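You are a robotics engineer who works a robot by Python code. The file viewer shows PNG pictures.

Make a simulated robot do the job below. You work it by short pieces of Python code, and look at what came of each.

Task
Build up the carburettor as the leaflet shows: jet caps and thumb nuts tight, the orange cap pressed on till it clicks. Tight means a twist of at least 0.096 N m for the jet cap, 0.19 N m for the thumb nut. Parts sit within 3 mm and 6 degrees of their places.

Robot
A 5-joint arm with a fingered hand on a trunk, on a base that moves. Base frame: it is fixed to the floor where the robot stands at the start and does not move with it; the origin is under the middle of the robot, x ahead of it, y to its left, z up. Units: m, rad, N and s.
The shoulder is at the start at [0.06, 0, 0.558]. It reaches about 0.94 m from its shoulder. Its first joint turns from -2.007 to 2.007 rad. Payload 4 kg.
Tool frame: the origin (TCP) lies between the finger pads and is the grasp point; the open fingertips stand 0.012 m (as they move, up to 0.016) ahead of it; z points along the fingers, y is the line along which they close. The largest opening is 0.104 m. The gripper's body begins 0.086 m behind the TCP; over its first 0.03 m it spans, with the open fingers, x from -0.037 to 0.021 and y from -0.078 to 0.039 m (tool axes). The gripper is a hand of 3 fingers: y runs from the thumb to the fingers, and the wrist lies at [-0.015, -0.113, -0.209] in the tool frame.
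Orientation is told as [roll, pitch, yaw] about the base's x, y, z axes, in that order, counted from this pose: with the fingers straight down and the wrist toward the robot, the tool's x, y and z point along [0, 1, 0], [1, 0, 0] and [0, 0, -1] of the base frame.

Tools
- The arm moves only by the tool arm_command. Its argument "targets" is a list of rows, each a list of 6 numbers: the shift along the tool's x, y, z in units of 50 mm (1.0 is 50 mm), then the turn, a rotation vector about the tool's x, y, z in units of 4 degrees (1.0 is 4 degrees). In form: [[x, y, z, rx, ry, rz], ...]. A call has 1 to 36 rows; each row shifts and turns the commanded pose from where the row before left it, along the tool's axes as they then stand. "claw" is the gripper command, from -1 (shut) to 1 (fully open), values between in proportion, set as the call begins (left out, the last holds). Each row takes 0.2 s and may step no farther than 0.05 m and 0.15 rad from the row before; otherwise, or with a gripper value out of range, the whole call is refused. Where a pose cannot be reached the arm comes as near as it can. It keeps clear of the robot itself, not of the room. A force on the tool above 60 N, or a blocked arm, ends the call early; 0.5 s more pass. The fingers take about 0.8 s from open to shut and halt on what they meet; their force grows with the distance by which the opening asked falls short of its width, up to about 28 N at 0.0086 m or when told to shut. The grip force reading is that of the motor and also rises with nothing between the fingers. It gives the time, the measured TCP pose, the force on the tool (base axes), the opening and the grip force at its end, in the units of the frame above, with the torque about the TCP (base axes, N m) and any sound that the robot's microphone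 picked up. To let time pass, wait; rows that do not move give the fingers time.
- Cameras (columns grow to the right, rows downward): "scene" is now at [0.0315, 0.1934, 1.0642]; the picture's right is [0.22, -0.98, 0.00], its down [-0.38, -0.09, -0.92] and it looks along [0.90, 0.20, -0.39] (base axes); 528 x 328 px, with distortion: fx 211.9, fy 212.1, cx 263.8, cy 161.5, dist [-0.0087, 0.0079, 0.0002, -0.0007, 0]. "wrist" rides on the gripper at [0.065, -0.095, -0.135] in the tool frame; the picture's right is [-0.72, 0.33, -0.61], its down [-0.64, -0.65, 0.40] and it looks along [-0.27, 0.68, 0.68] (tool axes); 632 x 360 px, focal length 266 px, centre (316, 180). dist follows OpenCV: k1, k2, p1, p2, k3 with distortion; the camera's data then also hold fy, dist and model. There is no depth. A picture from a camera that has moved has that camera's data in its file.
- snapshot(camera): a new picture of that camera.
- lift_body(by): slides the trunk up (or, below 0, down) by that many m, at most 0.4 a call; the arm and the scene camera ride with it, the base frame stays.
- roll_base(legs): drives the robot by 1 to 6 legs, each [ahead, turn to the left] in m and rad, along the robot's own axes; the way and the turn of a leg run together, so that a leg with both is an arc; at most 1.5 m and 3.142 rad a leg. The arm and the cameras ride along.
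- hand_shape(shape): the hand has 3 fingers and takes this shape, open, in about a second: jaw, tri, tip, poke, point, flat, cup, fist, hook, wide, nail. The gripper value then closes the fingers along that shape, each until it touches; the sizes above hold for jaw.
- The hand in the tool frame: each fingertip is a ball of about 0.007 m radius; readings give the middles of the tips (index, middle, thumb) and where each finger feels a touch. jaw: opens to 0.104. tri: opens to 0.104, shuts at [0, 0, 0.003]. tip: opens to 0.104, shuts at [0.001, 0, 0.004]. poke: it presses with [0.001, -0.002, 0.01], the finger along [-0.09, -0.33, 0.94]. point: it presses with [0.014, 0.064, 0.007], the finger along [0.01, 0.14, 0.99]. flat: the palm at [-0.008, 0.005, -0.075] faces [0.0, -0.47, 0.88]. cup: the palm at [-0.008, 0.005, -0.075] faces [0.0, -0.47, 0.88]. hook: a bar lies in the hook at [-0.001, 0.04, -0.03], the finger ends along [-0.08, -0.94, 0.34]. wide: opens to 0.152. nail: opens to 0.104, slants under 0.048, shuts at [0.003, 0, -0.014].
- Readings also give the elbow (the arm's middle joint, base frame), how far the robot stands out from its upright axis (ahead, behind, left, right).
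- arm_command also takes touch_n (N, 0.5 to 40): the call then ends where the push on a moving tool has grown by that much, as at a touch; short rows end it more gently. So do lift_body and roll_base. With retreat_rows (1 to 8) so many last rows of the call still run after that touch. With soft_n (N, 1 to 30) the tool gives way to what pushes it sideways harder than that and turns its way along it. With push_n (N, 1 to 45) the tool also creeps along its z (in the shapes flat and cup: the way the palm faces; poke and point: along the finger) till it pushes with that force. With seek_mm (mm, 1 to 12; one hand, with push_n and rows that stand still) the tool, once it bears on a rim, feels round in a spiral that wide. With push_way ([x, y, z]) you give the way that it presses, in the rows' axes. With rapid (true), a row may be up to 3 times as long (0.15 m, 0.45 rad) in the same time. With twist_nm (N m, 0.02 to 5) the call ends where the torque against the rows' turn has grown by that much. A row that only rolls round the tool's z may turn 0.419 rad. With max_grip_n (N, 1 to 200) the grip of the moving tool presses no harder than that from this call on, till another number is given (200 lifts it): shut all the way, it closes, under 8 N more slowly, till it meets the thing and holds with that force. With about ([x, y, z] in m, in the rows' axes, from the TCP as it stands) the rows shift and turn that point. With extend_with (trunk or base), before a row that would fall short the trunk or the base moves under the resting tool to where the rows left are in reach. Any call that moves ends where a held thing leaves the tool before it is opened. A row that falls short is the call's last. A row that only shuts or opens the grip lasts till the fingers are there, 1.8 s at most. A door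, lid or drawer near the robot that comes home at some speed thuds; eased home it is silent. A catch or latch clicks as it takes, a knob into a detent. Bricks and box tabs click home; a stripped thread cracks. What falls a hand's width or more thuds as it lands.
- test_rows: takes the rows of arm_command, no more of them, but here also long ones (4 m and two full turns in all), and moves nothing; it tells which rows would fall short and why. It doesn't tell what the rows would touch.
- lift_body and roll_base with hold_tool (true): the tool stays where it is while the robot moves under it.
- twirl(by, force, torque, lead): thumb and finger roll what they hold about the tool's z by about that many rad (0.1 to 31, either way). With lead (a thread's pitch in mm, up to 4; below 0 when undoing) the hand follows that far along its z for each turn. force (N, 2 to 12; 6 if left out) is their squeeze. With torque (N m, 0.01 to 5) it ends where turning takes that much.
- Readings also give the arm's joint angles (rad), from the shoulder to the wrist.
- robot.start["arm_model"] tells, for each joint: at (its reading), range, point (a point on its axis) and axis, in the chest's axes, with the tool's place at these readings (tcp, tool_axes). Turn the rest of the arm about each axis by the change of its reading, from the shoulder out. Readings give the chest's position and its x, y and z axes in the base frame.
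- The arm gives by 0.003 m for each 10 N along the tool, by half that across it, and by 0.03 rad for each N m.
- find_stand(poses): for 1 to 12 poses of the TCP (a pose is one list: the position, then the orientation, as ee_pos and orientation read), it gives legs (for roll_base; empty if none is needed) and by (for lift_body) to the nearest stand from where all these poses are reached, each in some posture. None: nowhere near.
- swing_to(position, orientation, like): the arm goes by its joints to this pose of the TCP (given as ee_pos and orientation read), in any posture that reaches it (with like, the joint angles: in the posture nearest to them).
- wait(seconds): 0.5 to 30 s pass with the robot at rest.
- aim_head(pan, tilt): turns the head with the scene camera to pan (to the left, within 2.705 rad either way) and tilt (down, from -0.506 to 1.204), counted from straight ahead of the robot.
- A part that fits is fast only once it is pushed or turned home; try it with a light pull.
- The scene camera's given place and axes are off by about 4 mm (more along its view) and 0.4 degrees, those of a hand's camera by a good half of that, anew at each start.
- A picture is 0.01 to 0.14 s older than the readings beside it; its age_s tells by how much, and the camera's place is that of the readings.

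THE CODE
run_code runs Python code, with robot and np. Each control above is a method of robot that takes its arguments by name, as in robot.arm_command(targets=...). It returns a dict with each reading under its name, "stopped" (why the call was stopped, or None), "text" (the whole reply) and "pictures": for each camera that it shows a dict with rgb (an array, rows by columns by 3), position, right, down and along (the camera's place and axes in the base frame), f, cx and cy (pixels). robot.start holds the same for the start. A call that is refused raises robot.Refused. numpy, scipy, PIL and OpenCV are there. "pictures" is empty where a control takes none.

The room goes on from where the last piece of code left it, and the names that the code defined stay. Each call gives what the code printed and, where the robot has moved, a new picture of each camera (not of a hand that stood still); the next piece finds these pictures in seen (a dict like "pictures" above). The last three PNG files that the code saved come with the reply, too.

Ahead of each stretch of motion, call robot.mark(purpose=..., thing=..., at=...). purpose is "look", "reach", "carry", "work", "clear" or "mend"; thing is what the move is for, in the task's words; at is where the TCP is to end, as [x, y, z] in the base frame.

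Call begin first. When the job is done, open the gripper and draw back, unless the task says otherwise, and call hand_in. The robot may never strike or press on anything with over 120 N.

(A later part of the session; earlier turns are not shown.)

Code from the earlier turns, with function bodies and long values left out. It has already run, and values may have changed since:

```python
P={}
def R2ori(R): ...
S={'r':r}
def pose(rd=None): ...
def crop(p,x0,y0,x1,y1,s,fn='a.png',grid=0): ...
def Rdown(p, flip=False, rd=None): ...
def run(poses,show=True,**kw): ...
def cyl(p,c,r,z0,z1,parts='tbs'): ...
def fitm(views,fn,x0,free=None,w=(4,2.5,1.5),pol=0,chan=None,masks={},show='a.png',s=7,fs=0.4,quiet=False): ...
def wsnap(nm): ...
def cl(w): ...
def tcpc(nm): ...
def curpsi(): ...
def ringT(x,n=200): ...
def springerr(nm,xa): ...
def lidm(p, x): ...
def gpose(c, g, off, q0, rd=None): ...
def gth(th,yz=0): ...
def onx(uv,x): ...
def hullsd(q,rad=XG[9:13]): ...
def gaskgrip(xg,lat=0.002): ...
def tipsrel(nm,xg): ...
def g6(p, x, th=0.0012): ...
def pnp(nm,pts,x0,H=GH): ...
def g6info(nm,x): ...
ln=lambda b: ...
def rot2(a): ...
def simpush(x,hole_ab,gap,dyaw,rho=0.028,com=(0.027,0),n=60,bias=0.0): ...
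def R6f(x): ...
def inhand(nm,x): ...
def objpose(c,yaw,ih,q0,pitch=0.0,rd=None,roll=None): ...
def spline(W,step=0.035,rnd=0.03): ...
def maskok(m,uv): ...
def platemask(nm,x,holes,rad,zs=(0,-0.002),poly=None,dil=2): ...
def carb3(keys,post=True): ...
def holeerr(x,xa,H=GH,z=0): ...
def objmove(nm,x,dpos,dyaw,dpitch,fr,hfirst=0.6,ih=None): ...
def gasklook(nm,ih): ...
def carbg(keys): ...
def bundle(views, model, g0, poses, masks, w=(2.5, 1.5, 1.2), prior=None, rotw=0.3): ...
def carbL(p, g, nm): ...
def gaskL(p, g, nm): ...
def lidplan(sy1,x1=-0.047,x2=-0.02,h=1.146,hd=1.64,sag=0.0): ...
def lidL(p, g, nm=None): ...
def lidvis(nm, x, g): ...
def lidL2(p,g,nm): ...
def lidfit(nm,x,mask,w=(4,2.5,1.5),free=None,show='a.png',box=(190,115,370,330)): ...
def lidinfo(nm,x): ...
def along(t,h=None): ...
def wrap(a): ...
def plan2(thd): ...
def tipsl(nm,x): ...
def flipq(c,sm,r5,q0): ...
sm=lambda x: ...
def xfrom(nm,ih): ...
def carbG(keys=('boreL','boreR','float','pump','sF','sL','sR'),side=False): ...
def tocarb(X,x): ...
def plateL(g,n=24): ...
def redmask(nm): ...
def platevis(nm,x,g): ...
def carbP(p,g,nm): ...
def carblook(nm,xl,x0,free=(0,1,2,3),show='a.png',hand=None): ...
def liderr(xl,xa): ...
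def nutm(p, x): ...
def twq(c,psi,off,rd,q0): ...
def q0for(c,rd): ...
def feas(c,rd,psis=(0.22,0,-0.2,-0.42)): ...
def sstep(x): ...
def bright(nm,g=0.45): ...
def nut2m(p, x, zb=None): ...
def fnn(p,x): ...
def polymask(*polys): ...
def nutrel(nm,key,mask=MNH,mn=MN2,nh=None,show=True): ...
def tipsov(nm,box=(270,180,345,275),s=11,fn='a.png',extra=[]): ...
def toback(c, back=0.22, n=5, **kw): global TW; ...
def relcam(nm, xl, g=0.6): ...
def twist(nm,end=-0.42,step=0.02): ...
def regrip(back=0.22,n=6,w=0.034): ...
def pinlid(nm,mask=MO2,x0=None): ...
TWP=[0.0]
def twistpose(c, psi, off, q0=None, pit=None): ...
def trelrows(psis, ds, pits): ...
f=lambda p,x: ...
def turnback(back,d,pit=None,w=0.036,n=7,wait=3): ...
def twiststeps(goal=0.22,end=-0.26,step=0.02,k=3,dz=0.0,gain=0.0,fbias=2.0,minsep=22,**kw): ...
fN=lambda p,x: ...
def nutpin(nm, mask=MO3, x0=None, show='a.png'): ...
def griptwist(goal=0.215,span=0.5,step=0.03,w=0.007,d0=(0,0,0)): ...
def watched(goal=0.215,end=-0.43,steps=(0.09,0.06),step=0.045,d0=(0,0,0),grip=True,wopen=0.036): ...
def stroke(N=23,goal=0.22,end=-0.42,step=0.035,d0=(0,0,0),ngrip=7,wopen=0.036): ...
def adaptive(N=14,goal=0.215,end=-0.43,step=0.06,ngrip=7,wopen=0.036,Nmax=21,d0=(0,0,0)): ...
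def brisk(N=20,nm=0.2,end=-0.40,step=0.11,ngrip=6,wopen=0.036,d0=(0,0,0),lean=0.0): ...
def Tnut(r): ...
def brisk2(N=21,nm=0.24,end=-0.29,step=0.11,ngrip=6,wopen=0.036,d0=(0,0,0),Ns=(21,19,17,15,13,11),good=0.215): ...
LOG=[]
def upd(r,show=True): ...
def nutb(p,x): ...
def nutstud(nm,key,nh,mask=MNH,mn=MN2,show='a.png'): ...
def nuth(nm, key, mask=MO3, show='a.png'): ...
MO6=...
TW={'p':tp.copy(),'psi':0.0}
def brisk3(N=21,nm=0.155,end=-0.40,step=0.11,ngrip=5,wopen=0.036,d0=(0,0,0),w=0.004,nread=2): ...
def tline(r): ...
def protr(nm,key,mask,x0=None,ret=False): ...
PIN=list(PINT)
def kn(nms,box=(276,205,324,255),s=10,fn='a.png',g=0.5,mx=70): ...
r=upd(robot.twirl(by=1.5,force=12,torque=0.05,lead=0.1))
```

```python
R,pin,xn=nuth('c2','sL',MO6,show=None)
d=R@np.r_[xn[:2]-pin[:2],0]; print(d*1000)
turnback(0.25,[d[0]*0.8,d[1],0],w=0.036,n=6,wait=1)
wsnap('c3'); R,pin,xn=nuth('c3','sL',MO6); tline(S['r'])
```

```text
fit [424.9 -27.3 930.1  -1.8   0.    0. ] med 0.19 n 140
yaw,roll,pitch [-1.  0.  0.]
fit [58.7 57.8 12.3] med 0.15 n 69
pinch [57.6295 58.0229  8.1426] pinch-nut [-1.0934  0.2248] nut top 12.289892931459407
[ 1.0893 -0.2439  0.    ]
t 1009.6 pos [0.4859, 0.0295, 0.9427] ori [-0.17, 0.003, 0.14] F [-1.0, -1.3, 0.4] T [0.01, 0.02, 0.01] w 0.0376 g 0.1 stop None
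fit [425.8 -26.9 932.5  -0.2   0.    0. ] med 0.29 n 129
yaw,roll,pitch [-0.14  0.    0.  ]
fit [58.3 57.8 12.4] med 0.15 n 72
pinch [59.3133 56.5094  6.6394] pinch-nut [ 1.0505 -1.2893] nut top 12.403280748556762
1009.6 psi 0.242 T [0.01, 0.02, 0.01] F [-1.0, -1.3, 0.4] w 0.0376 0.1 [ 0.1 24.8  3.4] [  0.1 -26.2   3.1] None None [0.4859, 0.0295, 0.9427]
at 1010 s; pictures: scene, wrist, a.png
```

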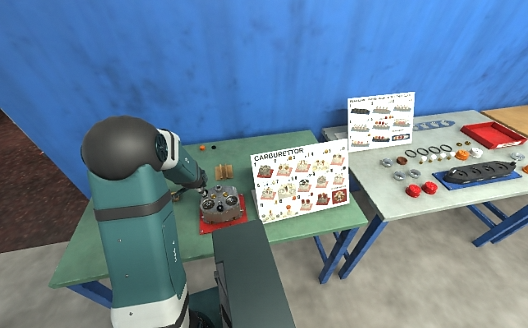

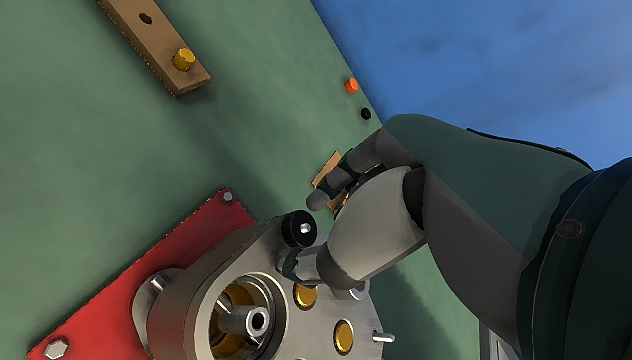

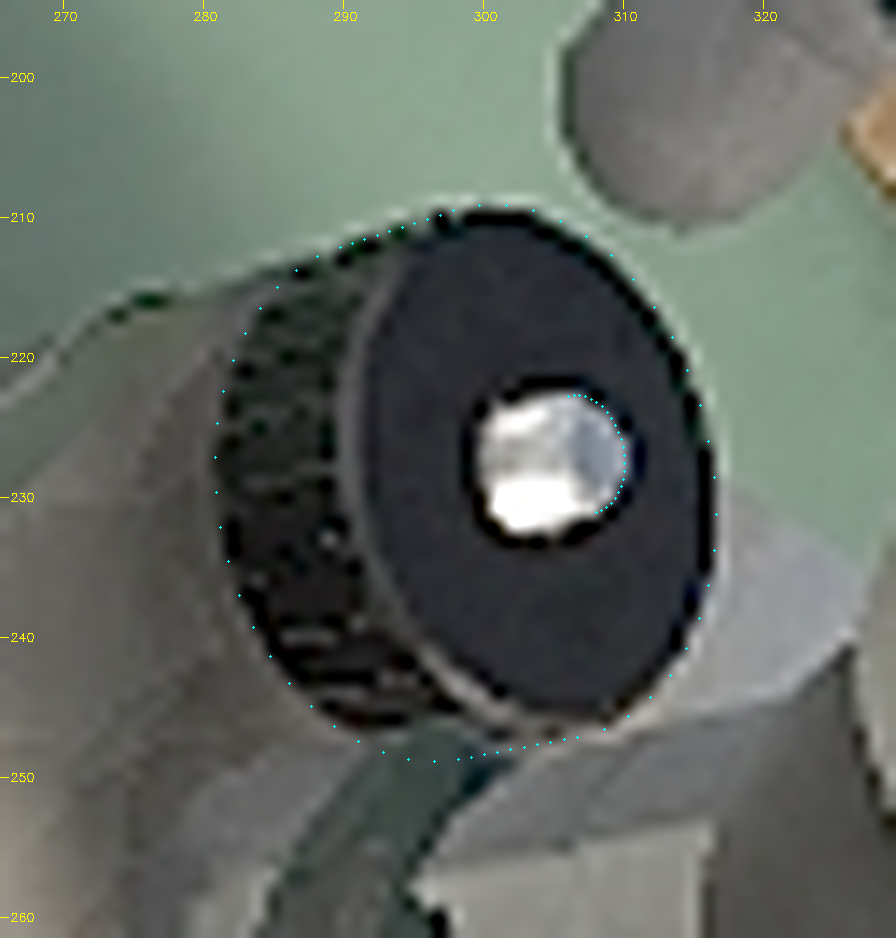

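```python
x6=lidfit('c3',np.r_[0.425,-0.0272,0.9303,-0.0017,0,0],MO6,free=[0,1,2,3],show='a.png')
def nutrel2(nm,key,mask,z=0.0123):
    # nut position straight from the picture, its top's height from the outline's size is weak: use hand frame
    tp,tR=pose(P[nm]['rd']); pin=tcpc(nm)+tR@PIN
    out=[]
    for zz in (0.9420,0.9426,0.9432):
        f=lambda p,x: cyl(p,x[:2],0.0126,x[2]-0.009,x[2]-0.0009,'tbs')+cyl(p,x[:2],0.00275,x[2],x[2]+0.0026,'t')
        b=fitm([nm+'b'],f,[pin[0],pin[1],zz],free=[0,1],w=(2.5,1.5,1.2),masks={nm+'b':mask},show=None)
        out.append((pin-b)*1000)
    print(np.array(out), 'pin',pin, tp+tR@PIN)
nutrel2('c2','sL',MO6); nutrel2('c3','sL',MO6)
```

```text
fit [425.8 -26.9 932.4  -0.2   0.    0. ] med 0.27 n 127
yaw,roll,pitch [-0.13  0.    0.  ]
fit [484.9  29.2 942. ] med 0.16 n 68
fit [484.5  29.5 942.6] med 0.15 n 68
fit [484.1  29.8 943.2] med 0.17 n 68
[[-1.3853  0.4464 -3.721 ]
 [-0.9715  0.1632 -4.321 ]
 [-0.5587 -0.1174 -4.921 ]] pin [0.4835 0.0297 0.9383] [0.483  0.0295 0.9383]
fit [486.7  29.3 942. ] med 0.28 n 72
fit [486.2  29.6 942.6] med 0.23 n 72
fit [485.6  29.9 943.2] med 0.17 n 71
[[-1.4243  0.1444 -2.9054]
 [-0.8904 -0.155  -3.5054]
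 [-0.3605 -0.4654 -4.1054]] pin [0.4853 0.0295 0.9391] [0.4849 0.029  0.939 ]
at 1010 s; pictures: a.png
```

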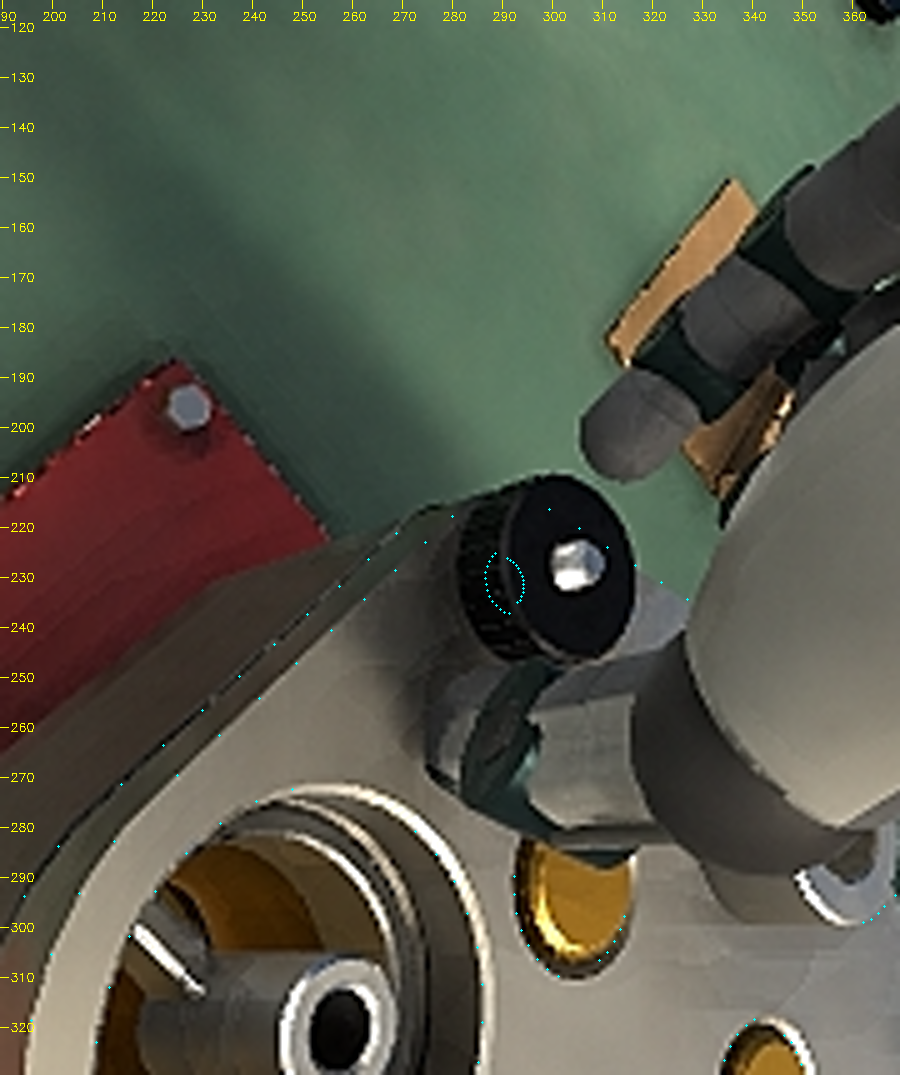

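```python
d0=(-0.0003,0.0013,0)
r=upd(robot.arm_command(targets=trelrows([TW['psi']]*6,[d0]*6,[0]*6),claw=cl(0.0085),max_grip_n=13),False); tline(r)
for N in (17,21,28):
    if r['gripper_width']<0.0152: break
    r=upd(robot.arm_command(targets=[[0]*6],max_grip_n=N),False); tline(r)
wsnap('c4'); crop('c4',(260,180,350,280),9,'a.png') if False else None
kn(['c3','c4'],box=(270,190,335,265),s=7,mx=160,g=0.7)
```

```text
1011.2 psi 0.244 T [0.02, 0.0, 0.01] F [-1.8, -0.8, -0.2] w 0.0163 6.3 [ 0.  14.3  3.6] [ -0.8 -15.5   3. ] [-0.2, 10.7, 3.5] [0.5, -13.8, 3.4] [0.4846, 0.0311, 0.9419] 
1011.7 psi 0.244 T [0.02, -0.02, 0.04] F [-1.3, 0.5, 0.7] w 0.0162 7.9 [-0.2 14.3  4.1] [ -0.8 -15.5   3. ] [0.2, 10.4, 4.0] [1.0, -12.5, 3.0] [0.4847, 0.0312, 0.9419] 
1012.4 psi 0.244 T [-0.01, -0.03, 0.03] F [-1.6, -1.5, -0.2] w 0.0145 13.5 [ 0.4 13.8  3.8] [ -0.8 -15.5   3. ] [-0.3, 11.1, 2.9] [-0.2, -13.0, 3.3] [0.4846, 0.0309, 0.9421]
at 1012 s; pictures: scene, wrist, a.png
```

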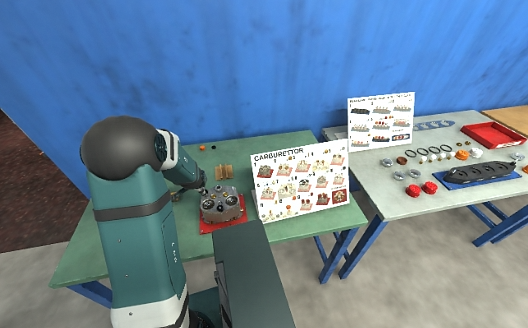

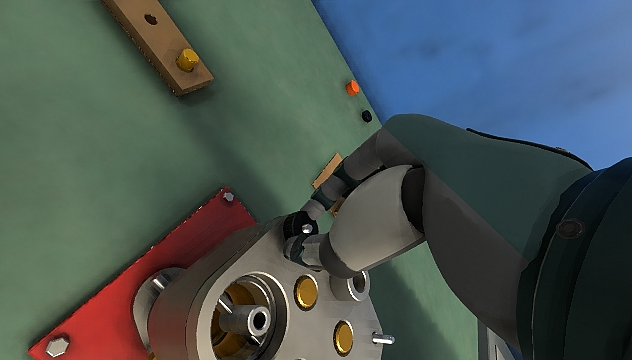

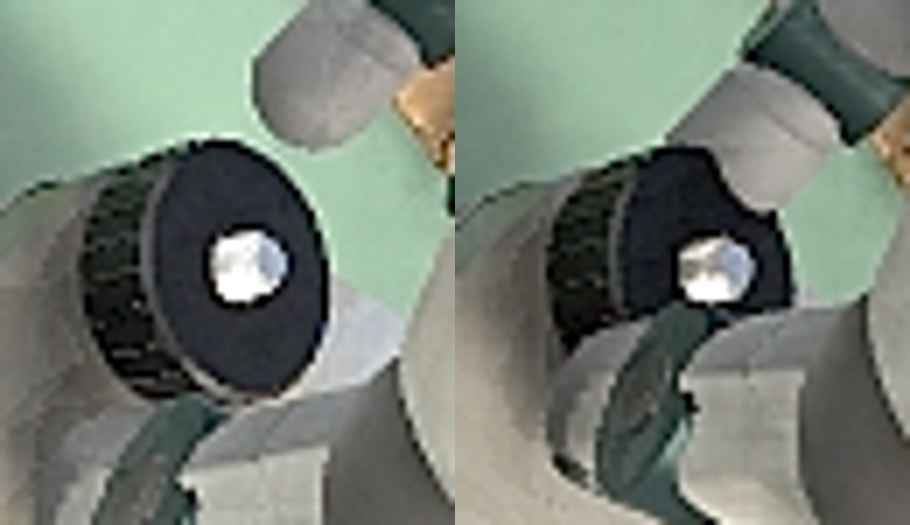

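```python
r=upd(robot.arm_command(targets=[[0]*6]*2,max_grip_n=24),False); tline(r)
```

```text
1013.3 psi 0.244 T [0.0, -0.02, 0.01] F [-2.3, -3.1, -0.1] w 0.0154 20.0 [ 2.5 12.3  3.1] [ -0.3 -13.9   2.9] [1.7, 10.7, 3.3] [-0.9, -12.6, 3.1] [0.4847, 0.031, 0.9418]
at 1013 s; pictures: scene, wrist
```

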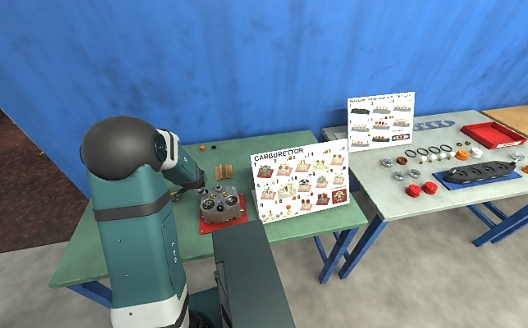

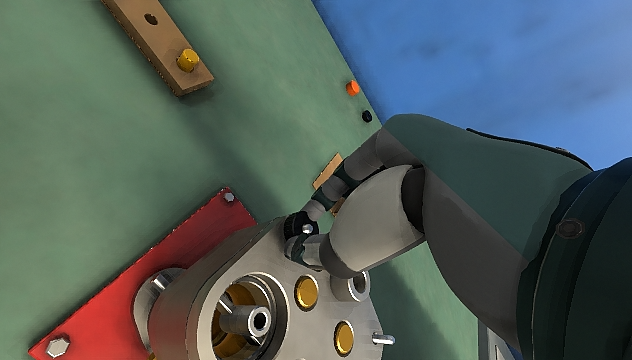

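```python
def seg(to,step=0.04,d=(0,0,0),**kw):
    p0=TW['psi']; n=max(1,int(round(abs(to-p0)/step))); ps=[p0+(to-p0)*(i+1)/n for i in range(n)]
    r=upd(robot.arm_command(targets=trelrows(ps,[np.array(d)*(i+1)/n for i in range(n)],[TWP[0]]*n),**kw),False)
    TW['psi']=curpsi() if r['stopped'] else to
    tline(r); print('      Tn %.3f'%Tnut(r)); return r
def rd1(**kw):
    r=upd(robot.arm_command(targets=[[0]*6],**kw),False); tline(r); print('      Tn %.3f'%Tnut(r)); return r
r=seg(0.37,max_grip_n=19); r=rd1()
if r['gripper_width']>0.0125 and abs(r['force'][1])<7 and r['force'][2]<4:
    r=seg(0.49); r=rd1()
```

```text
1014.4 psi 0.377 T [0.66, 0.46, 0.24] F [-27.3, 43.8, 28.2] w 0.0137 18.2 [3.3 6.9 0.5] [ 2.7 -6.6  0.6] [0.8, 6.8, 6.3] [0.6, -6.3, 4.4] [0.479, 0.0396, 0.9412] 
      Tn 0.192
1015.1 psi 0.374 T [0.07, 0.09, 0.13] F [-1.7, 25.6, 0.5] w 0.0084 6.0 [3.3 4.2 2.1] [ 9.2  4.5 -3. ] [-0.7, 8.2, 6.1] [4.4, 1.4, 0.8] [0.4837, 0.0384, 0.9404] 
      Tn 0.052
at 1015 s; pictures: scene, wrist
```

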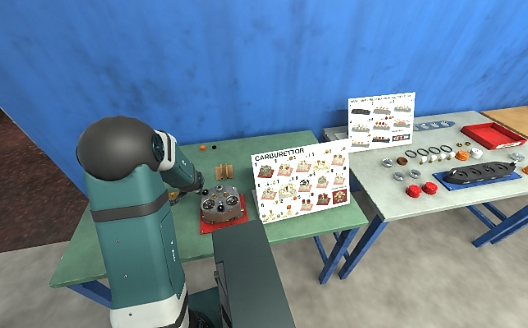

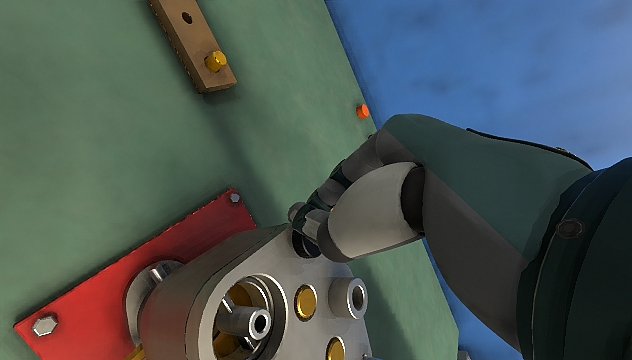

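```python
robot.mark(purpose='mend',thing='thumb nut (left stud)',at=[0.484,0.038,0.955])
print(S['r']['text'])
ds=[(0,0.004,0.001),(0,0.007,0.005),(0,0.007,0.011)]
r=upd(robot.arm_command(targets=trelrows([TW['psi']]*3,ds,[0]*3)),False); tline(r)
wsnap('c5'); kn(['c4','c5'],box=(260,180,345,275),s=6,mx=200,g=0.7)
```

```text
time: 1015.1
ee_pos: [0.4837, 0.0384, 0.9404]
orientation: [-0.257, 0.003, 0.267]
force: [-1.7, 25.6, 0.5]
mean force: [-2.73, 26.87, -1.37]
wrist_torque: [0.07, 0.09, 0.13]
gripper_width: 0.0084
grip_force: 6.0
shape: tip
fingertips: [[0.0033, 0.0042, 0.0021], [-0.0099, -0.0026, -0.0583], [0.0092, 0.0045, -0.003]]
touch: [[-0.0007, 0.0082, 0.0061], -, [0.0044, 0.0014, 0.0008]]
joint angles: [1.682, 0.44, 0.0, 2.183, 0.0, -0.168, -0.408]
elbow: [0.1567, 0.0547, 1.439]
joints allow a turn about the tool's z of: [0.0, 0.0]
trunk travel left (down, up): [-0.659, 0.331]
robot x, y, heading: [-0.0176, 0.0063, 1.625]
stands out: [0.286, 0.286, 0.326, 0.544]
chest position: [-0.0184, 0.007, 1.1453]
chest axes: [[-0.0564, 0.9984, -0.0027], [-0.9984, -0.0564, 0.0002], [0.0001, 0.0027, 1.0]]
head pan, tilt: [-1.85, 0.75]
stops so far: 2, the hardest at 85 N
1016.2 psi 0.370 T [0.13, 0.0, -0.04] F [-2.7, 7.8, -3.9] w 0.01 5.1 [2.2 6.  1.3] [ 8.6 -6.5  1.2] [-0.1, 4.4, 6.4] [2.7, -7.4, 10.3] [0.4841, 0.0423, 0.9511]
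at 1016 s; pictures: scene, wrist, a.png
```

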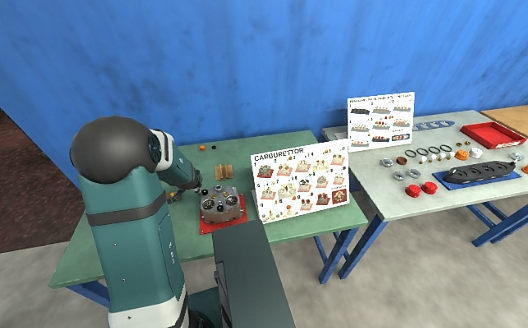

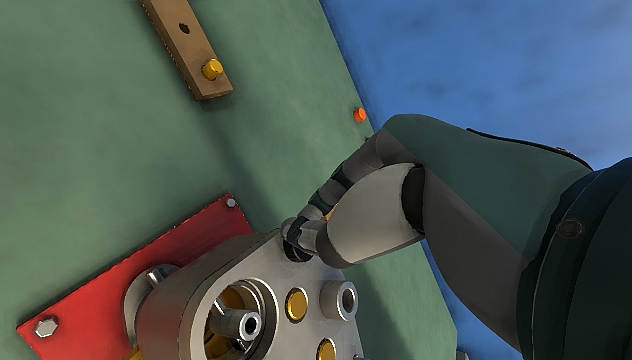

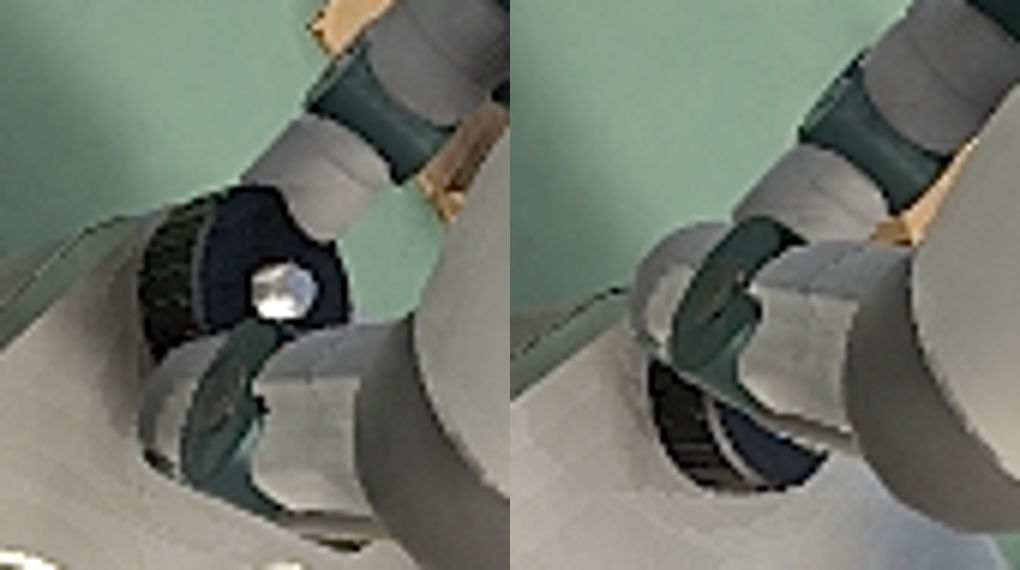

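```python
ds=[(0,0.001,0.004),(0,0.001,0.008),(0,0.001,0.009),(0,0.001,0.009)]
r=upd(robot.arm_command(targets=trelrows([TW['psi']]*4,ds,[0]*4),claw=cl(0.036)),False); tline(r)
wsnap('c6'); kn(['c5','c6'],box=(240,180,345,295),s=5,mx=200,g=0.7)
```

```text
1017.3 psi 0.365 T [0.0, 0.07, 0.03] F [-0.6, 0.0, 0.2] w 0.0352 0.0 [-0.2 25.3  3.2] [ -0.1 -26.5   2.5] None None [0.4839, 0.039, 0.9608]
at 1017 s; pictures: scene, wrist, a.png
```

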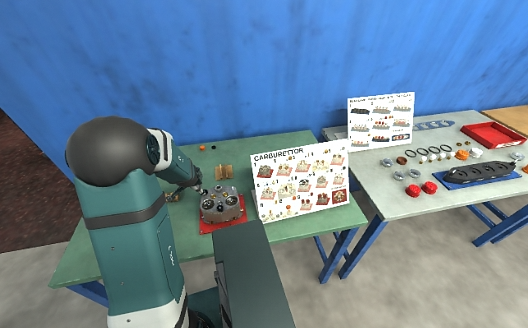

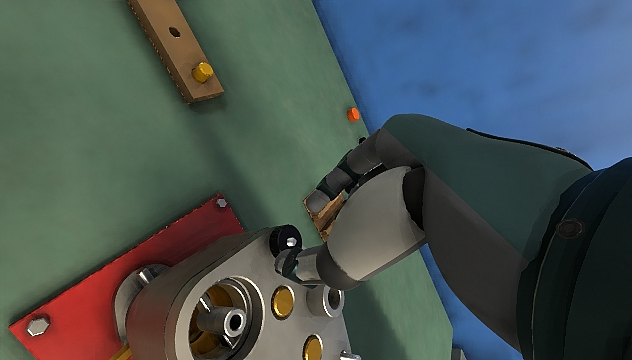

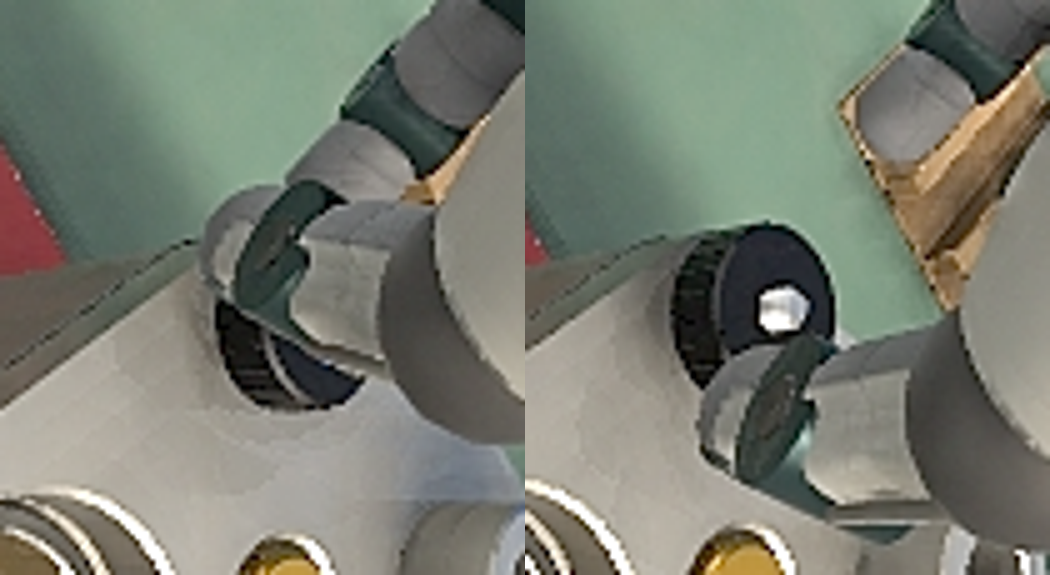

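```python
C0=np.array([0.4841,0.0293,0.9303])
np.set_printoptions(linewidth=200)
for l in LOG:
    if l['time']>925 and l.get('touch'):
        tp,tR=pose(l); t=np.array(l['fingertips']); out=[]
        for k in (0,1,2):
            if l['touch'][k] is None: continue
            a=(tp+tR@t[k]-C0)*1000; b=(tp+tR@np.array(l['touch'][k])-C0)*1000
            out.append('%s r%4.1f a%5.2f z%4.1f (r%4.1f a%5.2f z%4.1f)'%('IMT'[k],np.hypot(*a[:2]),np.arctan2(a[1],a[0]) if k<2 else np.arctan2(-a[1],-a[0]),a[2],np.hypot(*b[:2]),np.arctan2(b[1],b[0]) if k<2 else np.arctan2(-b[1],-b[0]),b[2]))
        print(l['time'],'yaw %5.2f'%l['orientation'][2],'N %4.1f T %5.2f'%(l['grip_force'],Tnut(l)),np.round(l.get('mean force') or l['force']),*out)
print(robot.start['arm_model'])
```

```text
938.3 yaw -0.52 N 21.9 T  0.10 [-2. -7.  1.] I r12.2 a-0.48 z 9.1 (r10.9 a-0.44 z 9.4) T r15.6 a-0.06 z 9.8 (r12.6 a-0.13 z 9.2)
938.6 yaw -0.52 N 22.0 T  0.15 [-3. -8. -0.] I r14.4 a-0.48 z 9.3 (r10.4 a-0.45 z 9.2) T r15.6 a-0.10 z 9.7 (r12.3 a-0.17 z 9.4)
939.3 yaw -0.52 N 21.5 T  0.01 [ -4. -11.   0.] I r12.9 a-0.42 z 9.1 (r 9.9 a-0.28 z 8.8) T r15.8 a-0.21 z 8.5 (r13.7 a-0.31 z 8.6)
960.8 yaw -0.60 N 17.2 T  0.17 [4. 5. 7.] I r10.6 a 0.00 z12.8 (r10.5 a-0.20 z 6.8) T r13.3 a-0.09 z 8.1 (r11.8 a-0.08 z 9.4)
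961.5 yaw -0.60 N  8.4 T  0.12 [1. 1. 7.] I r12.0 a 0.09 z13.3 (r11.2 a 0.01 z10.3) T r13.5 a-0.09 z 8.8 (r12.6 a-0.12 z10.4)
962.1 yaw -0.60 N  7.3 T  0.14 [1. 1. 7.] I r11.4 a-0.07 z11.8 (r10.5 a-0.08 z 9.5) T r13.3 a-0.10 z 9.5 (r11.6 a-0.15 z10.1)
969.4 yaw -0.53 N 21.2 T  0.27 [ 0. 12. 15.] I r12.1 a-0.05 z 9.9 (r11.4 a-0.03 z 9.8) T r12.7 a-0.08 z 8.4 (r12.2 a-0.13 z 9.1)
970.1 yaw -0.52 N 21.2 T  0.11 [4. 6. 6.] I r11.5 a-0.07 z 9.9 (r12.3 a-0.08 z 9.6) T r11.8 a-0.01 z 8.7 (r10.6 a-0.12 z 7.1)
970.8 yaw -0.53 N 21.4 T -0.02 [3. 5. 6.] I r12.2 a-0.02 z 8.4 (r12.4 a-0.04 z 9.2) T r12.1 a 0.10 z 7.7 (r11.6 a 0.11 z 8.3)
977.3 yaw -0.48 N 19.4 T  0.07 [6. 1. 1.] I r11.7 a-0.31 z 8.1 (r11.5 a-0.23 z 8.2) T r12.6 a-0.09 z 7.9 (r11.1 a-0.14 z 8.7)
989.5 yaw -0.40 N 12.6 T  0.03 [-3.  4.  2.] I r13.3 a 0.65 z11.5 (r11.3 a 0.46 z 7.4) M r11.7 a-1.00 z 7.5 (r10.2 a-0.82 z 5.8) T r13.3 a-0.50 z10.2 (r12.8 a-0.55 z10.5)
1011.2 yaw  0.14 N  6.3 T  0.01 [-1. -0.  1.] I r15.1 a 0.22 z 8.0 (r11.5 a 0.22 z 8.2) T r14.8 a 0.11 z 8.8 (r13.2 a 0.02 z 8.2)
1011.7 yaw  0.14 N  7.9 T  0.04 [-2. -0. -0.] I r15.2 a 0.20 z 7.5 (r11.3 a 0.26 z 7.6) T r14.7 a 0.11 z 8.8 (r11.9 a-0.05 z 8.5)
1012.4 yaw  0.14 N 13.5 T  0.03 [-1. -1.  0.] I r14.6 a 0.23 z 7.9 (r11.8 a 0.20 z 9.0) T r14.8 a 0.13 z 9.0 (r12.3 a 0.08 z 8.6)
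1013.3 yaw  0.14 N 20.0 T  0.01 [-2. -1.  0.] I r13.6 a 0.41 z 8.0 (r11.8 a 0.37 z 7.9) T r13.1 a 0.08 z 8.7 (r11.8 a 0.13 z 8.6)
1014.4 yaw  0.27 N 18.2 T  0.19 [-27.  44.  28.] I r15.1 a 1.52 z 9.5 (r11.4 a 1.43 z 4.6) T r16.3 a-0.73 z 9.7 (r13.7 a-0.63 z 6.5)
1015.1 yaw  0.27 N  6.0 T  0.05 [-3. 27. -1.] I r13.1 a 1.34 z 7.2 (r12.2 a 0.85 z 4.4) T r19.7 a-1.64 z10.6 (r13.4 a-1.56 z 8.2)
1016.2 yaw  0.27 N  5.1 T -0.04 [-3.  8. -4.] I r17.2 a 1.26 z19.0 (r13.4 a 1.21 z14.6) T r20.8 a-1.16 z17.5 (r13.2 a-1.00 z10.2)
{'at': [-1.24791, -0.30997, 0.0, 0.76166, 0.0, 1.04737, 0.09634], 'range': [[-1.95477, 1.95477], [-0.31416, 2.70526], [0.0, 0.0], [0.03491, 2.56563], [0.0, 0.0], [-2.00713, 2.00713], [-3.00197, 3.00197]], 'point': [[0.06, 0.0, -0.1], [0.06, 0.0, 0.0], [0.0502, -0.0295, 0.097], [0.0385, -0.0645, 0.3346], [0.0435, -0.0494, 0.453], [0.0769, 0.0504, 0.67], [0.0991, 0.1167, 0.675]], 'axis': [[0.0, 0.0, -1.0], [-0.9483, 0.3173, 0.0], [0.0, 0.0, 0.0], [-0.9483, 0.3173, 0.0], [0.0, 0.0, 0.0], [-0.9483, 0.3173, 0.0], [0.3165, 0.9459, 0.0716]], 'slides': [False, False, False, False, False, False, False], 'tcp': [0.1347, 0.2812, 0.6533], 'tool_axes': [[-0.9461, 0.3093, 0.0959], [0.2452, 0.4909, 0.836], [0.2115, 0.8145, -0.5403]]}
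at 1017 s; pictures: none, as the robot has not moved
```

```python
PINT=np.array([0.0003,-0.001,0.0037]); PINJ=np.array([-0.0027,0.001,0.0037])
def wt(l=None,C=None):
    l=l or S['r']; C=C0 if C is None else C
    tp,tR=pose(l); t=np.array(l['fingertips']); out=[]; tc=l.get('touch') or [None]*3
    for k in ((0,1,2) if l['shape']!='tip' else (0,2)):
        a=(tp+tR@t[k]-C)*1000
        out.append('%s%s r%4.1f a%5.2f z%4.1f x%4.1f|'%('IMT'[k],'*' if tc[k] is not None else ' ',np.hypot(*a[:2]),np.arctan2(a[1],a[0]) if k<2 else np.arctan2(-a[1],-a[0]),a[2],t[k][0]*1000))
    F=np.array(l['force']); m=C-tp; Tn=l['wrist_torque'][2]-(m[0]*F[1]-m[1]*F[0])
    print(l['time'],'yaw %5.2f'%l['orientation'][2],'w %4.1f N %4.1f T %5.2f'%(l['gripper_width']*1000,l['grip_force'],Tn),l['wrist_torque'][:2],np.round(l.get('mean force') or l['force'],1),*out,(l['stopped'] or '')[:50]); return Tn
upd(robot.hand_shape(shape='jaw'),False); PIN=PINJ
ps0=R2ori(Rdown(TW['p']))[2]
tp,tR=pose(); c=tp+tR@PIN; goal=C0+[0,0,0.0095]
poses=[]; q=None
for u,v in zip([0.3,0.7,1,1,1,1,1,1],[0,0,0.05,0.3,0.6,0.85,0.97,1]):
    cc=np.r_[c[:2]+(goal[:2]-c[:2])*u,c[2]+(goal[2]-c[2])*v]
    pa,pb,q,e=twistpose(cc,ps0+0.365+(0.16-0.365)*u,PIN,q,0.07*u); poses.append((pa,pb))
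r=run(poses,claw=cl(0.040),touch_n=4); TW['psi']=0.16; TWP[0]=0.07
wt(); wsnap('c7'); kn(['c7'],box=(240,170,360,295),s=7,mx=200,g=0.7)
tp,tR=pose(); print((tp+tR@PIN-C0)*1000)
```

```text
t 1020.1 pos [0.4846, 0.0331, 0.9443] ori [-0.118, -0.073, 0.061] F [0.0, 0.9, 1.0] T [0.0, 0.0, -0.01] w 0.0395 g 0.0 stop None
   err [1.9102 0.7691 1.2129] [-0.0027 -0.0032  0.0031]
1020.1 yaw  0.06 w 39.5 N  0.0 T -0.01 [0.0, 0.0] [0.  0.9 1. ] I  r28.6 a 0.34 z11.8 x 4.7| M  r29.0 a-0.21 z13.2 x-11.1| T  r26.9 a-0.08 z 8.9 x 0.4| 
[ 1.9298  0.7647 10.7255]
at 1020 s; pictures: scene, wrist, a.png
```

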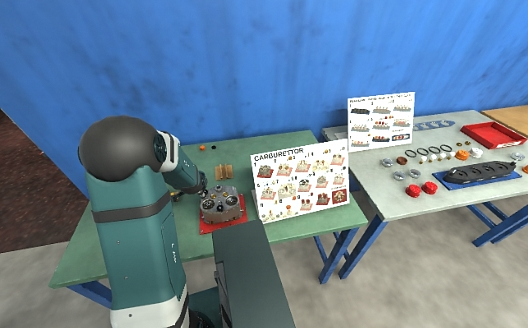

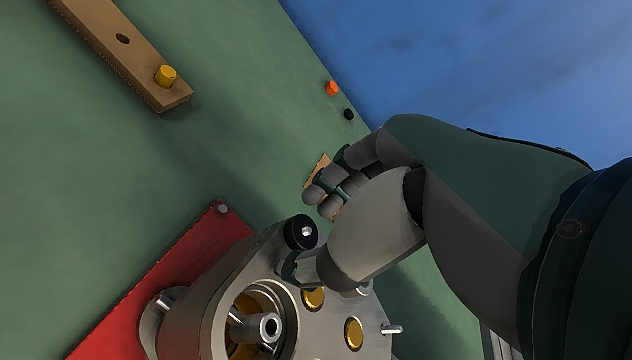

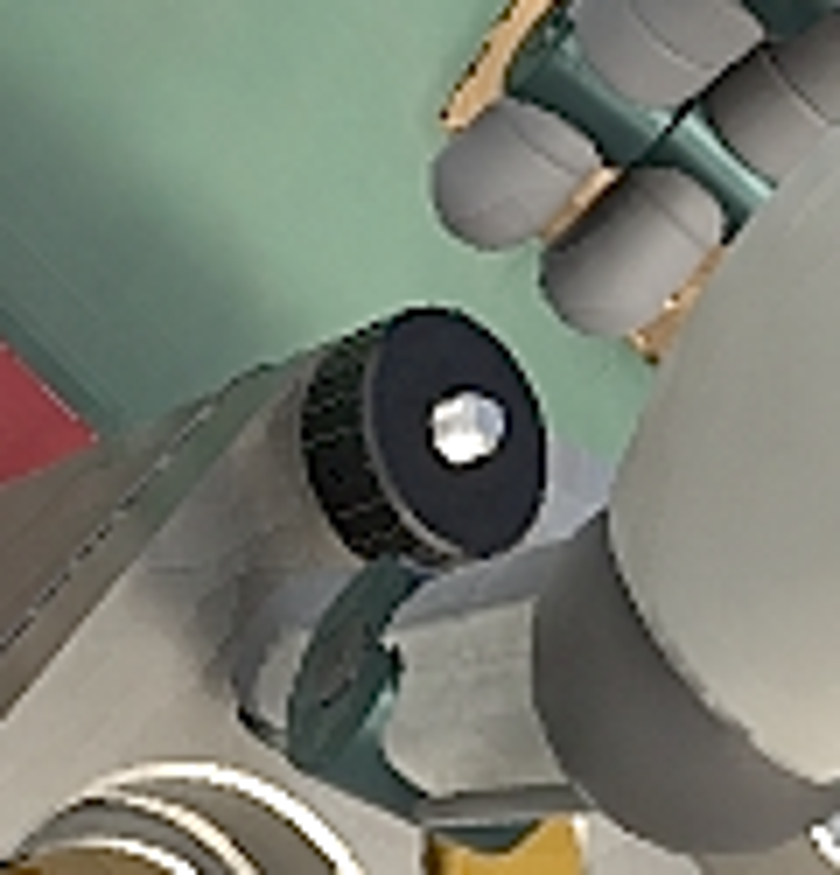

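```python
u=np.array([0.4,0.8,1,1])
r=upd(robot.arm_command(targets=trelrows([0.16]*4,[np.array([-0.0019,-0.0008,-0.0025])*v for v in u],list(0.07-0.05*u))),False); TWP[0]=0.02; wt()
r=upd(robot.arm_command(targets=[[0]*6]*6,claw=cl(0.005),max_grip_n=10),False); wt()
tp,tR=pose(); print((tp+tR@PIN-C0)*1000, r['fingertips'], r.get('touch'))
wsnap('c8'); kn(['c8'],box=(240,170,360,295),s=7,mx=200,g=0.7)
```

```text
1021.4 yaw  0.05 w 39.5 N  0.0 T  0.01 [-0.02, 0.03] [-0.5 -0.3  0.5] I  r24.5 a 0.34 z 8.2 x 4.7| M  r25.7 a-0.30 z 9.4 x-11.1| T  r30.8 a-0.03 z 7.9 x 0.4| 
1023.3 yaw  0.06 w 11.0 N 10.1 T -0.02 [0.05, -0.05] [2.5 0.9 1.5] I* r14.3 a 0.66 z 7.3 x 6.2| M* r14.9 a-0.55 z10.6 x-10.7| T* r14.6 a-0.19 z 9.8 x 1.2| 
[ 1.5624 -0.4217  9.445 ] [[0.0062, 0.0111, 0.0052], [-0.0107, 0.0118, 0.0037], [0.0012, -0.0147, 0.0025]] [[0.0059, 0.0106, 0.005], [-0.0105, 0.0097, 0.0041], [-0.0001, -0.0114, 0.0032]]
at 1023 s; pictures: scene, wrist, a.png
```

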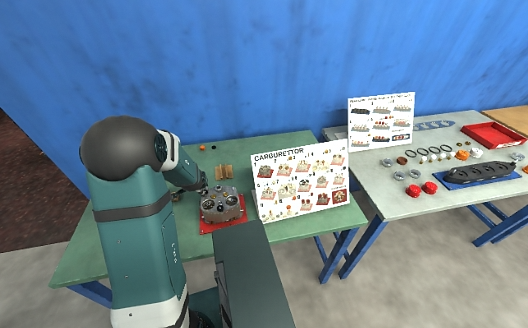

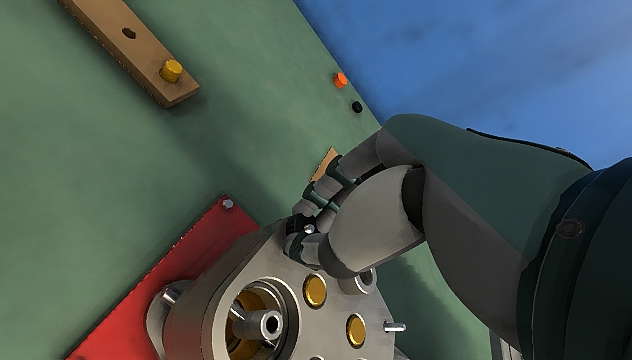

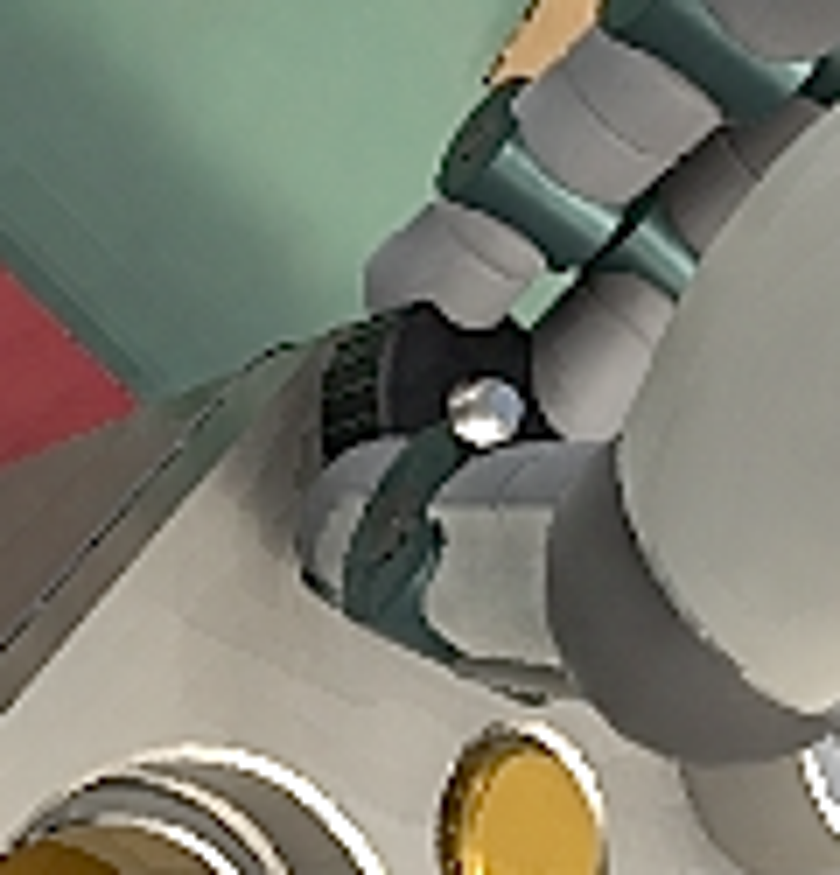

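```python
def okgrip(rmin=12.3):
    l=S['r']; tp,tR=pose(l); t=np.array(l['fingertips']); rr=[np.hypot(*(tp+tR@t[k]-C0)[:2])*1000 for k in range(3)]
    return np.mean(rr)>rmin and np.abs(l['force']).max()<14 and np.abs(l['wrist_torque'][:2]).max()<0.2
r=upd(robot.arm_command(targets=trelrows([0.16]*2,[(-0.0005,0,-0.0004),(-0.001,0,-0.0008)],[0.02]*2),max_grip_n=14),False); wt()
if okgrip(13):
    r=upd(robot.arm_command(targets=[[0]*6]*2,max_grip_n=18),False); wt()
```

```text
1024.0 yaw  0.06 w 12.3 N 13.7 T -0.02 [0.01, -0.05] [4.4 5.  1.5] I* r14.4 a 0.85 z 8.8 x 7.2| M* r13.7 a-0.53 z10.4 x-10.7| T* r14.0 a-0.24 z 9.9 x 0.8| 
1024.6 yaw  0.06 w 10.8 N 18.2 T  0.01 [0.05, -0.07] [4.6 6.7 1.6] I* r12.5 a 0.81 z 8.0 x 4.7| M* r12.3 a-0.52 z 9.8 x-10.7| T* r14.1 a-0.31 z 9.4 x 1.0|
at 1025 s; pictures: scene, wrist
```

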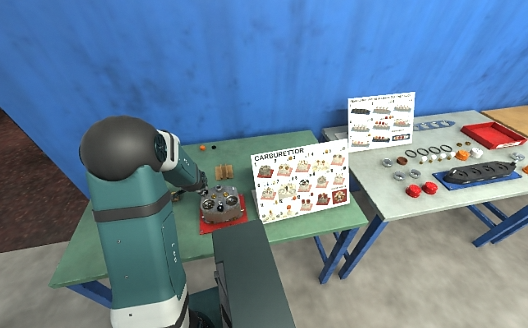

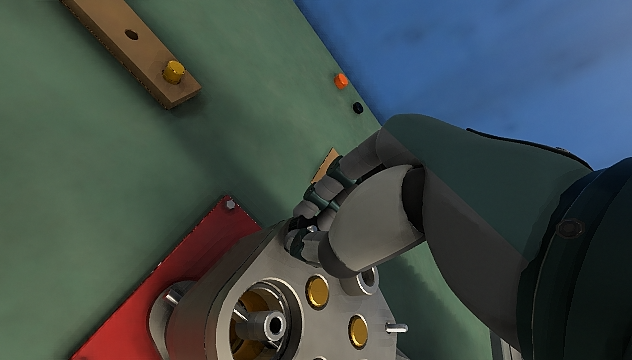

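```python
robot.mark(purpose='work',thing='thumb nut (left stud)',at=[0.484,0.029,0.942])
ps=[0.12,0.06,0.0,-0.06,-0.12,-0.18,-0.24]
ds=[(0,-0.0008,0),(0,-0.0015,0)]+[(0,-0.002,-0.0003)]*5
r=upd(robot.arm_command(targets=trelrows(ps,ds,[0.02]*7),twist_nm=0.19),False); T=wt(); TW['psi']=curpsi() if r['stopped'] else ps[-1]
if okgrip(11.5):
    r=upd(robot.arm_command(targets=[[0]*6]),False); wt()
else:
    r=upd(robot.arm_command(targets=[[0]*6]*2,claw=cl(0.038)),False); wt()
```

```text
EXTRA {'stopped in row 7': 'the force on the tool passed its limit at 73 N (the readings are from after the stop); the commanded pose is now the measured one'}
1026.8 yaw -0.22 w  6.9 N 14.3 T -0.04 [0.09, 0.02] [2.6 7.9 2.1] I* r15.1 a 1.44 z13.1 x 6.0| M* r12.4 a-0.36 z 7.4 x-11.3| T* r15.9 a-1.16 z12.8 x 3.8| stopped in row 7: the force on the tool passed its
1027.5 yaw -0.22 w  4.6 N  3.8 T -0.02 [0.11, 0.01] [3.5 7.4 2.3] I* r13.6 a 1.27 z13.5 x 4.7| M* r13.4 a-0.44 z 7.6 x-12.2| T* r14.9 a-1.26 z14.2 x 4.1|
at 1027 s; hardest force stop 73 N; pictures: scene, wrist
```

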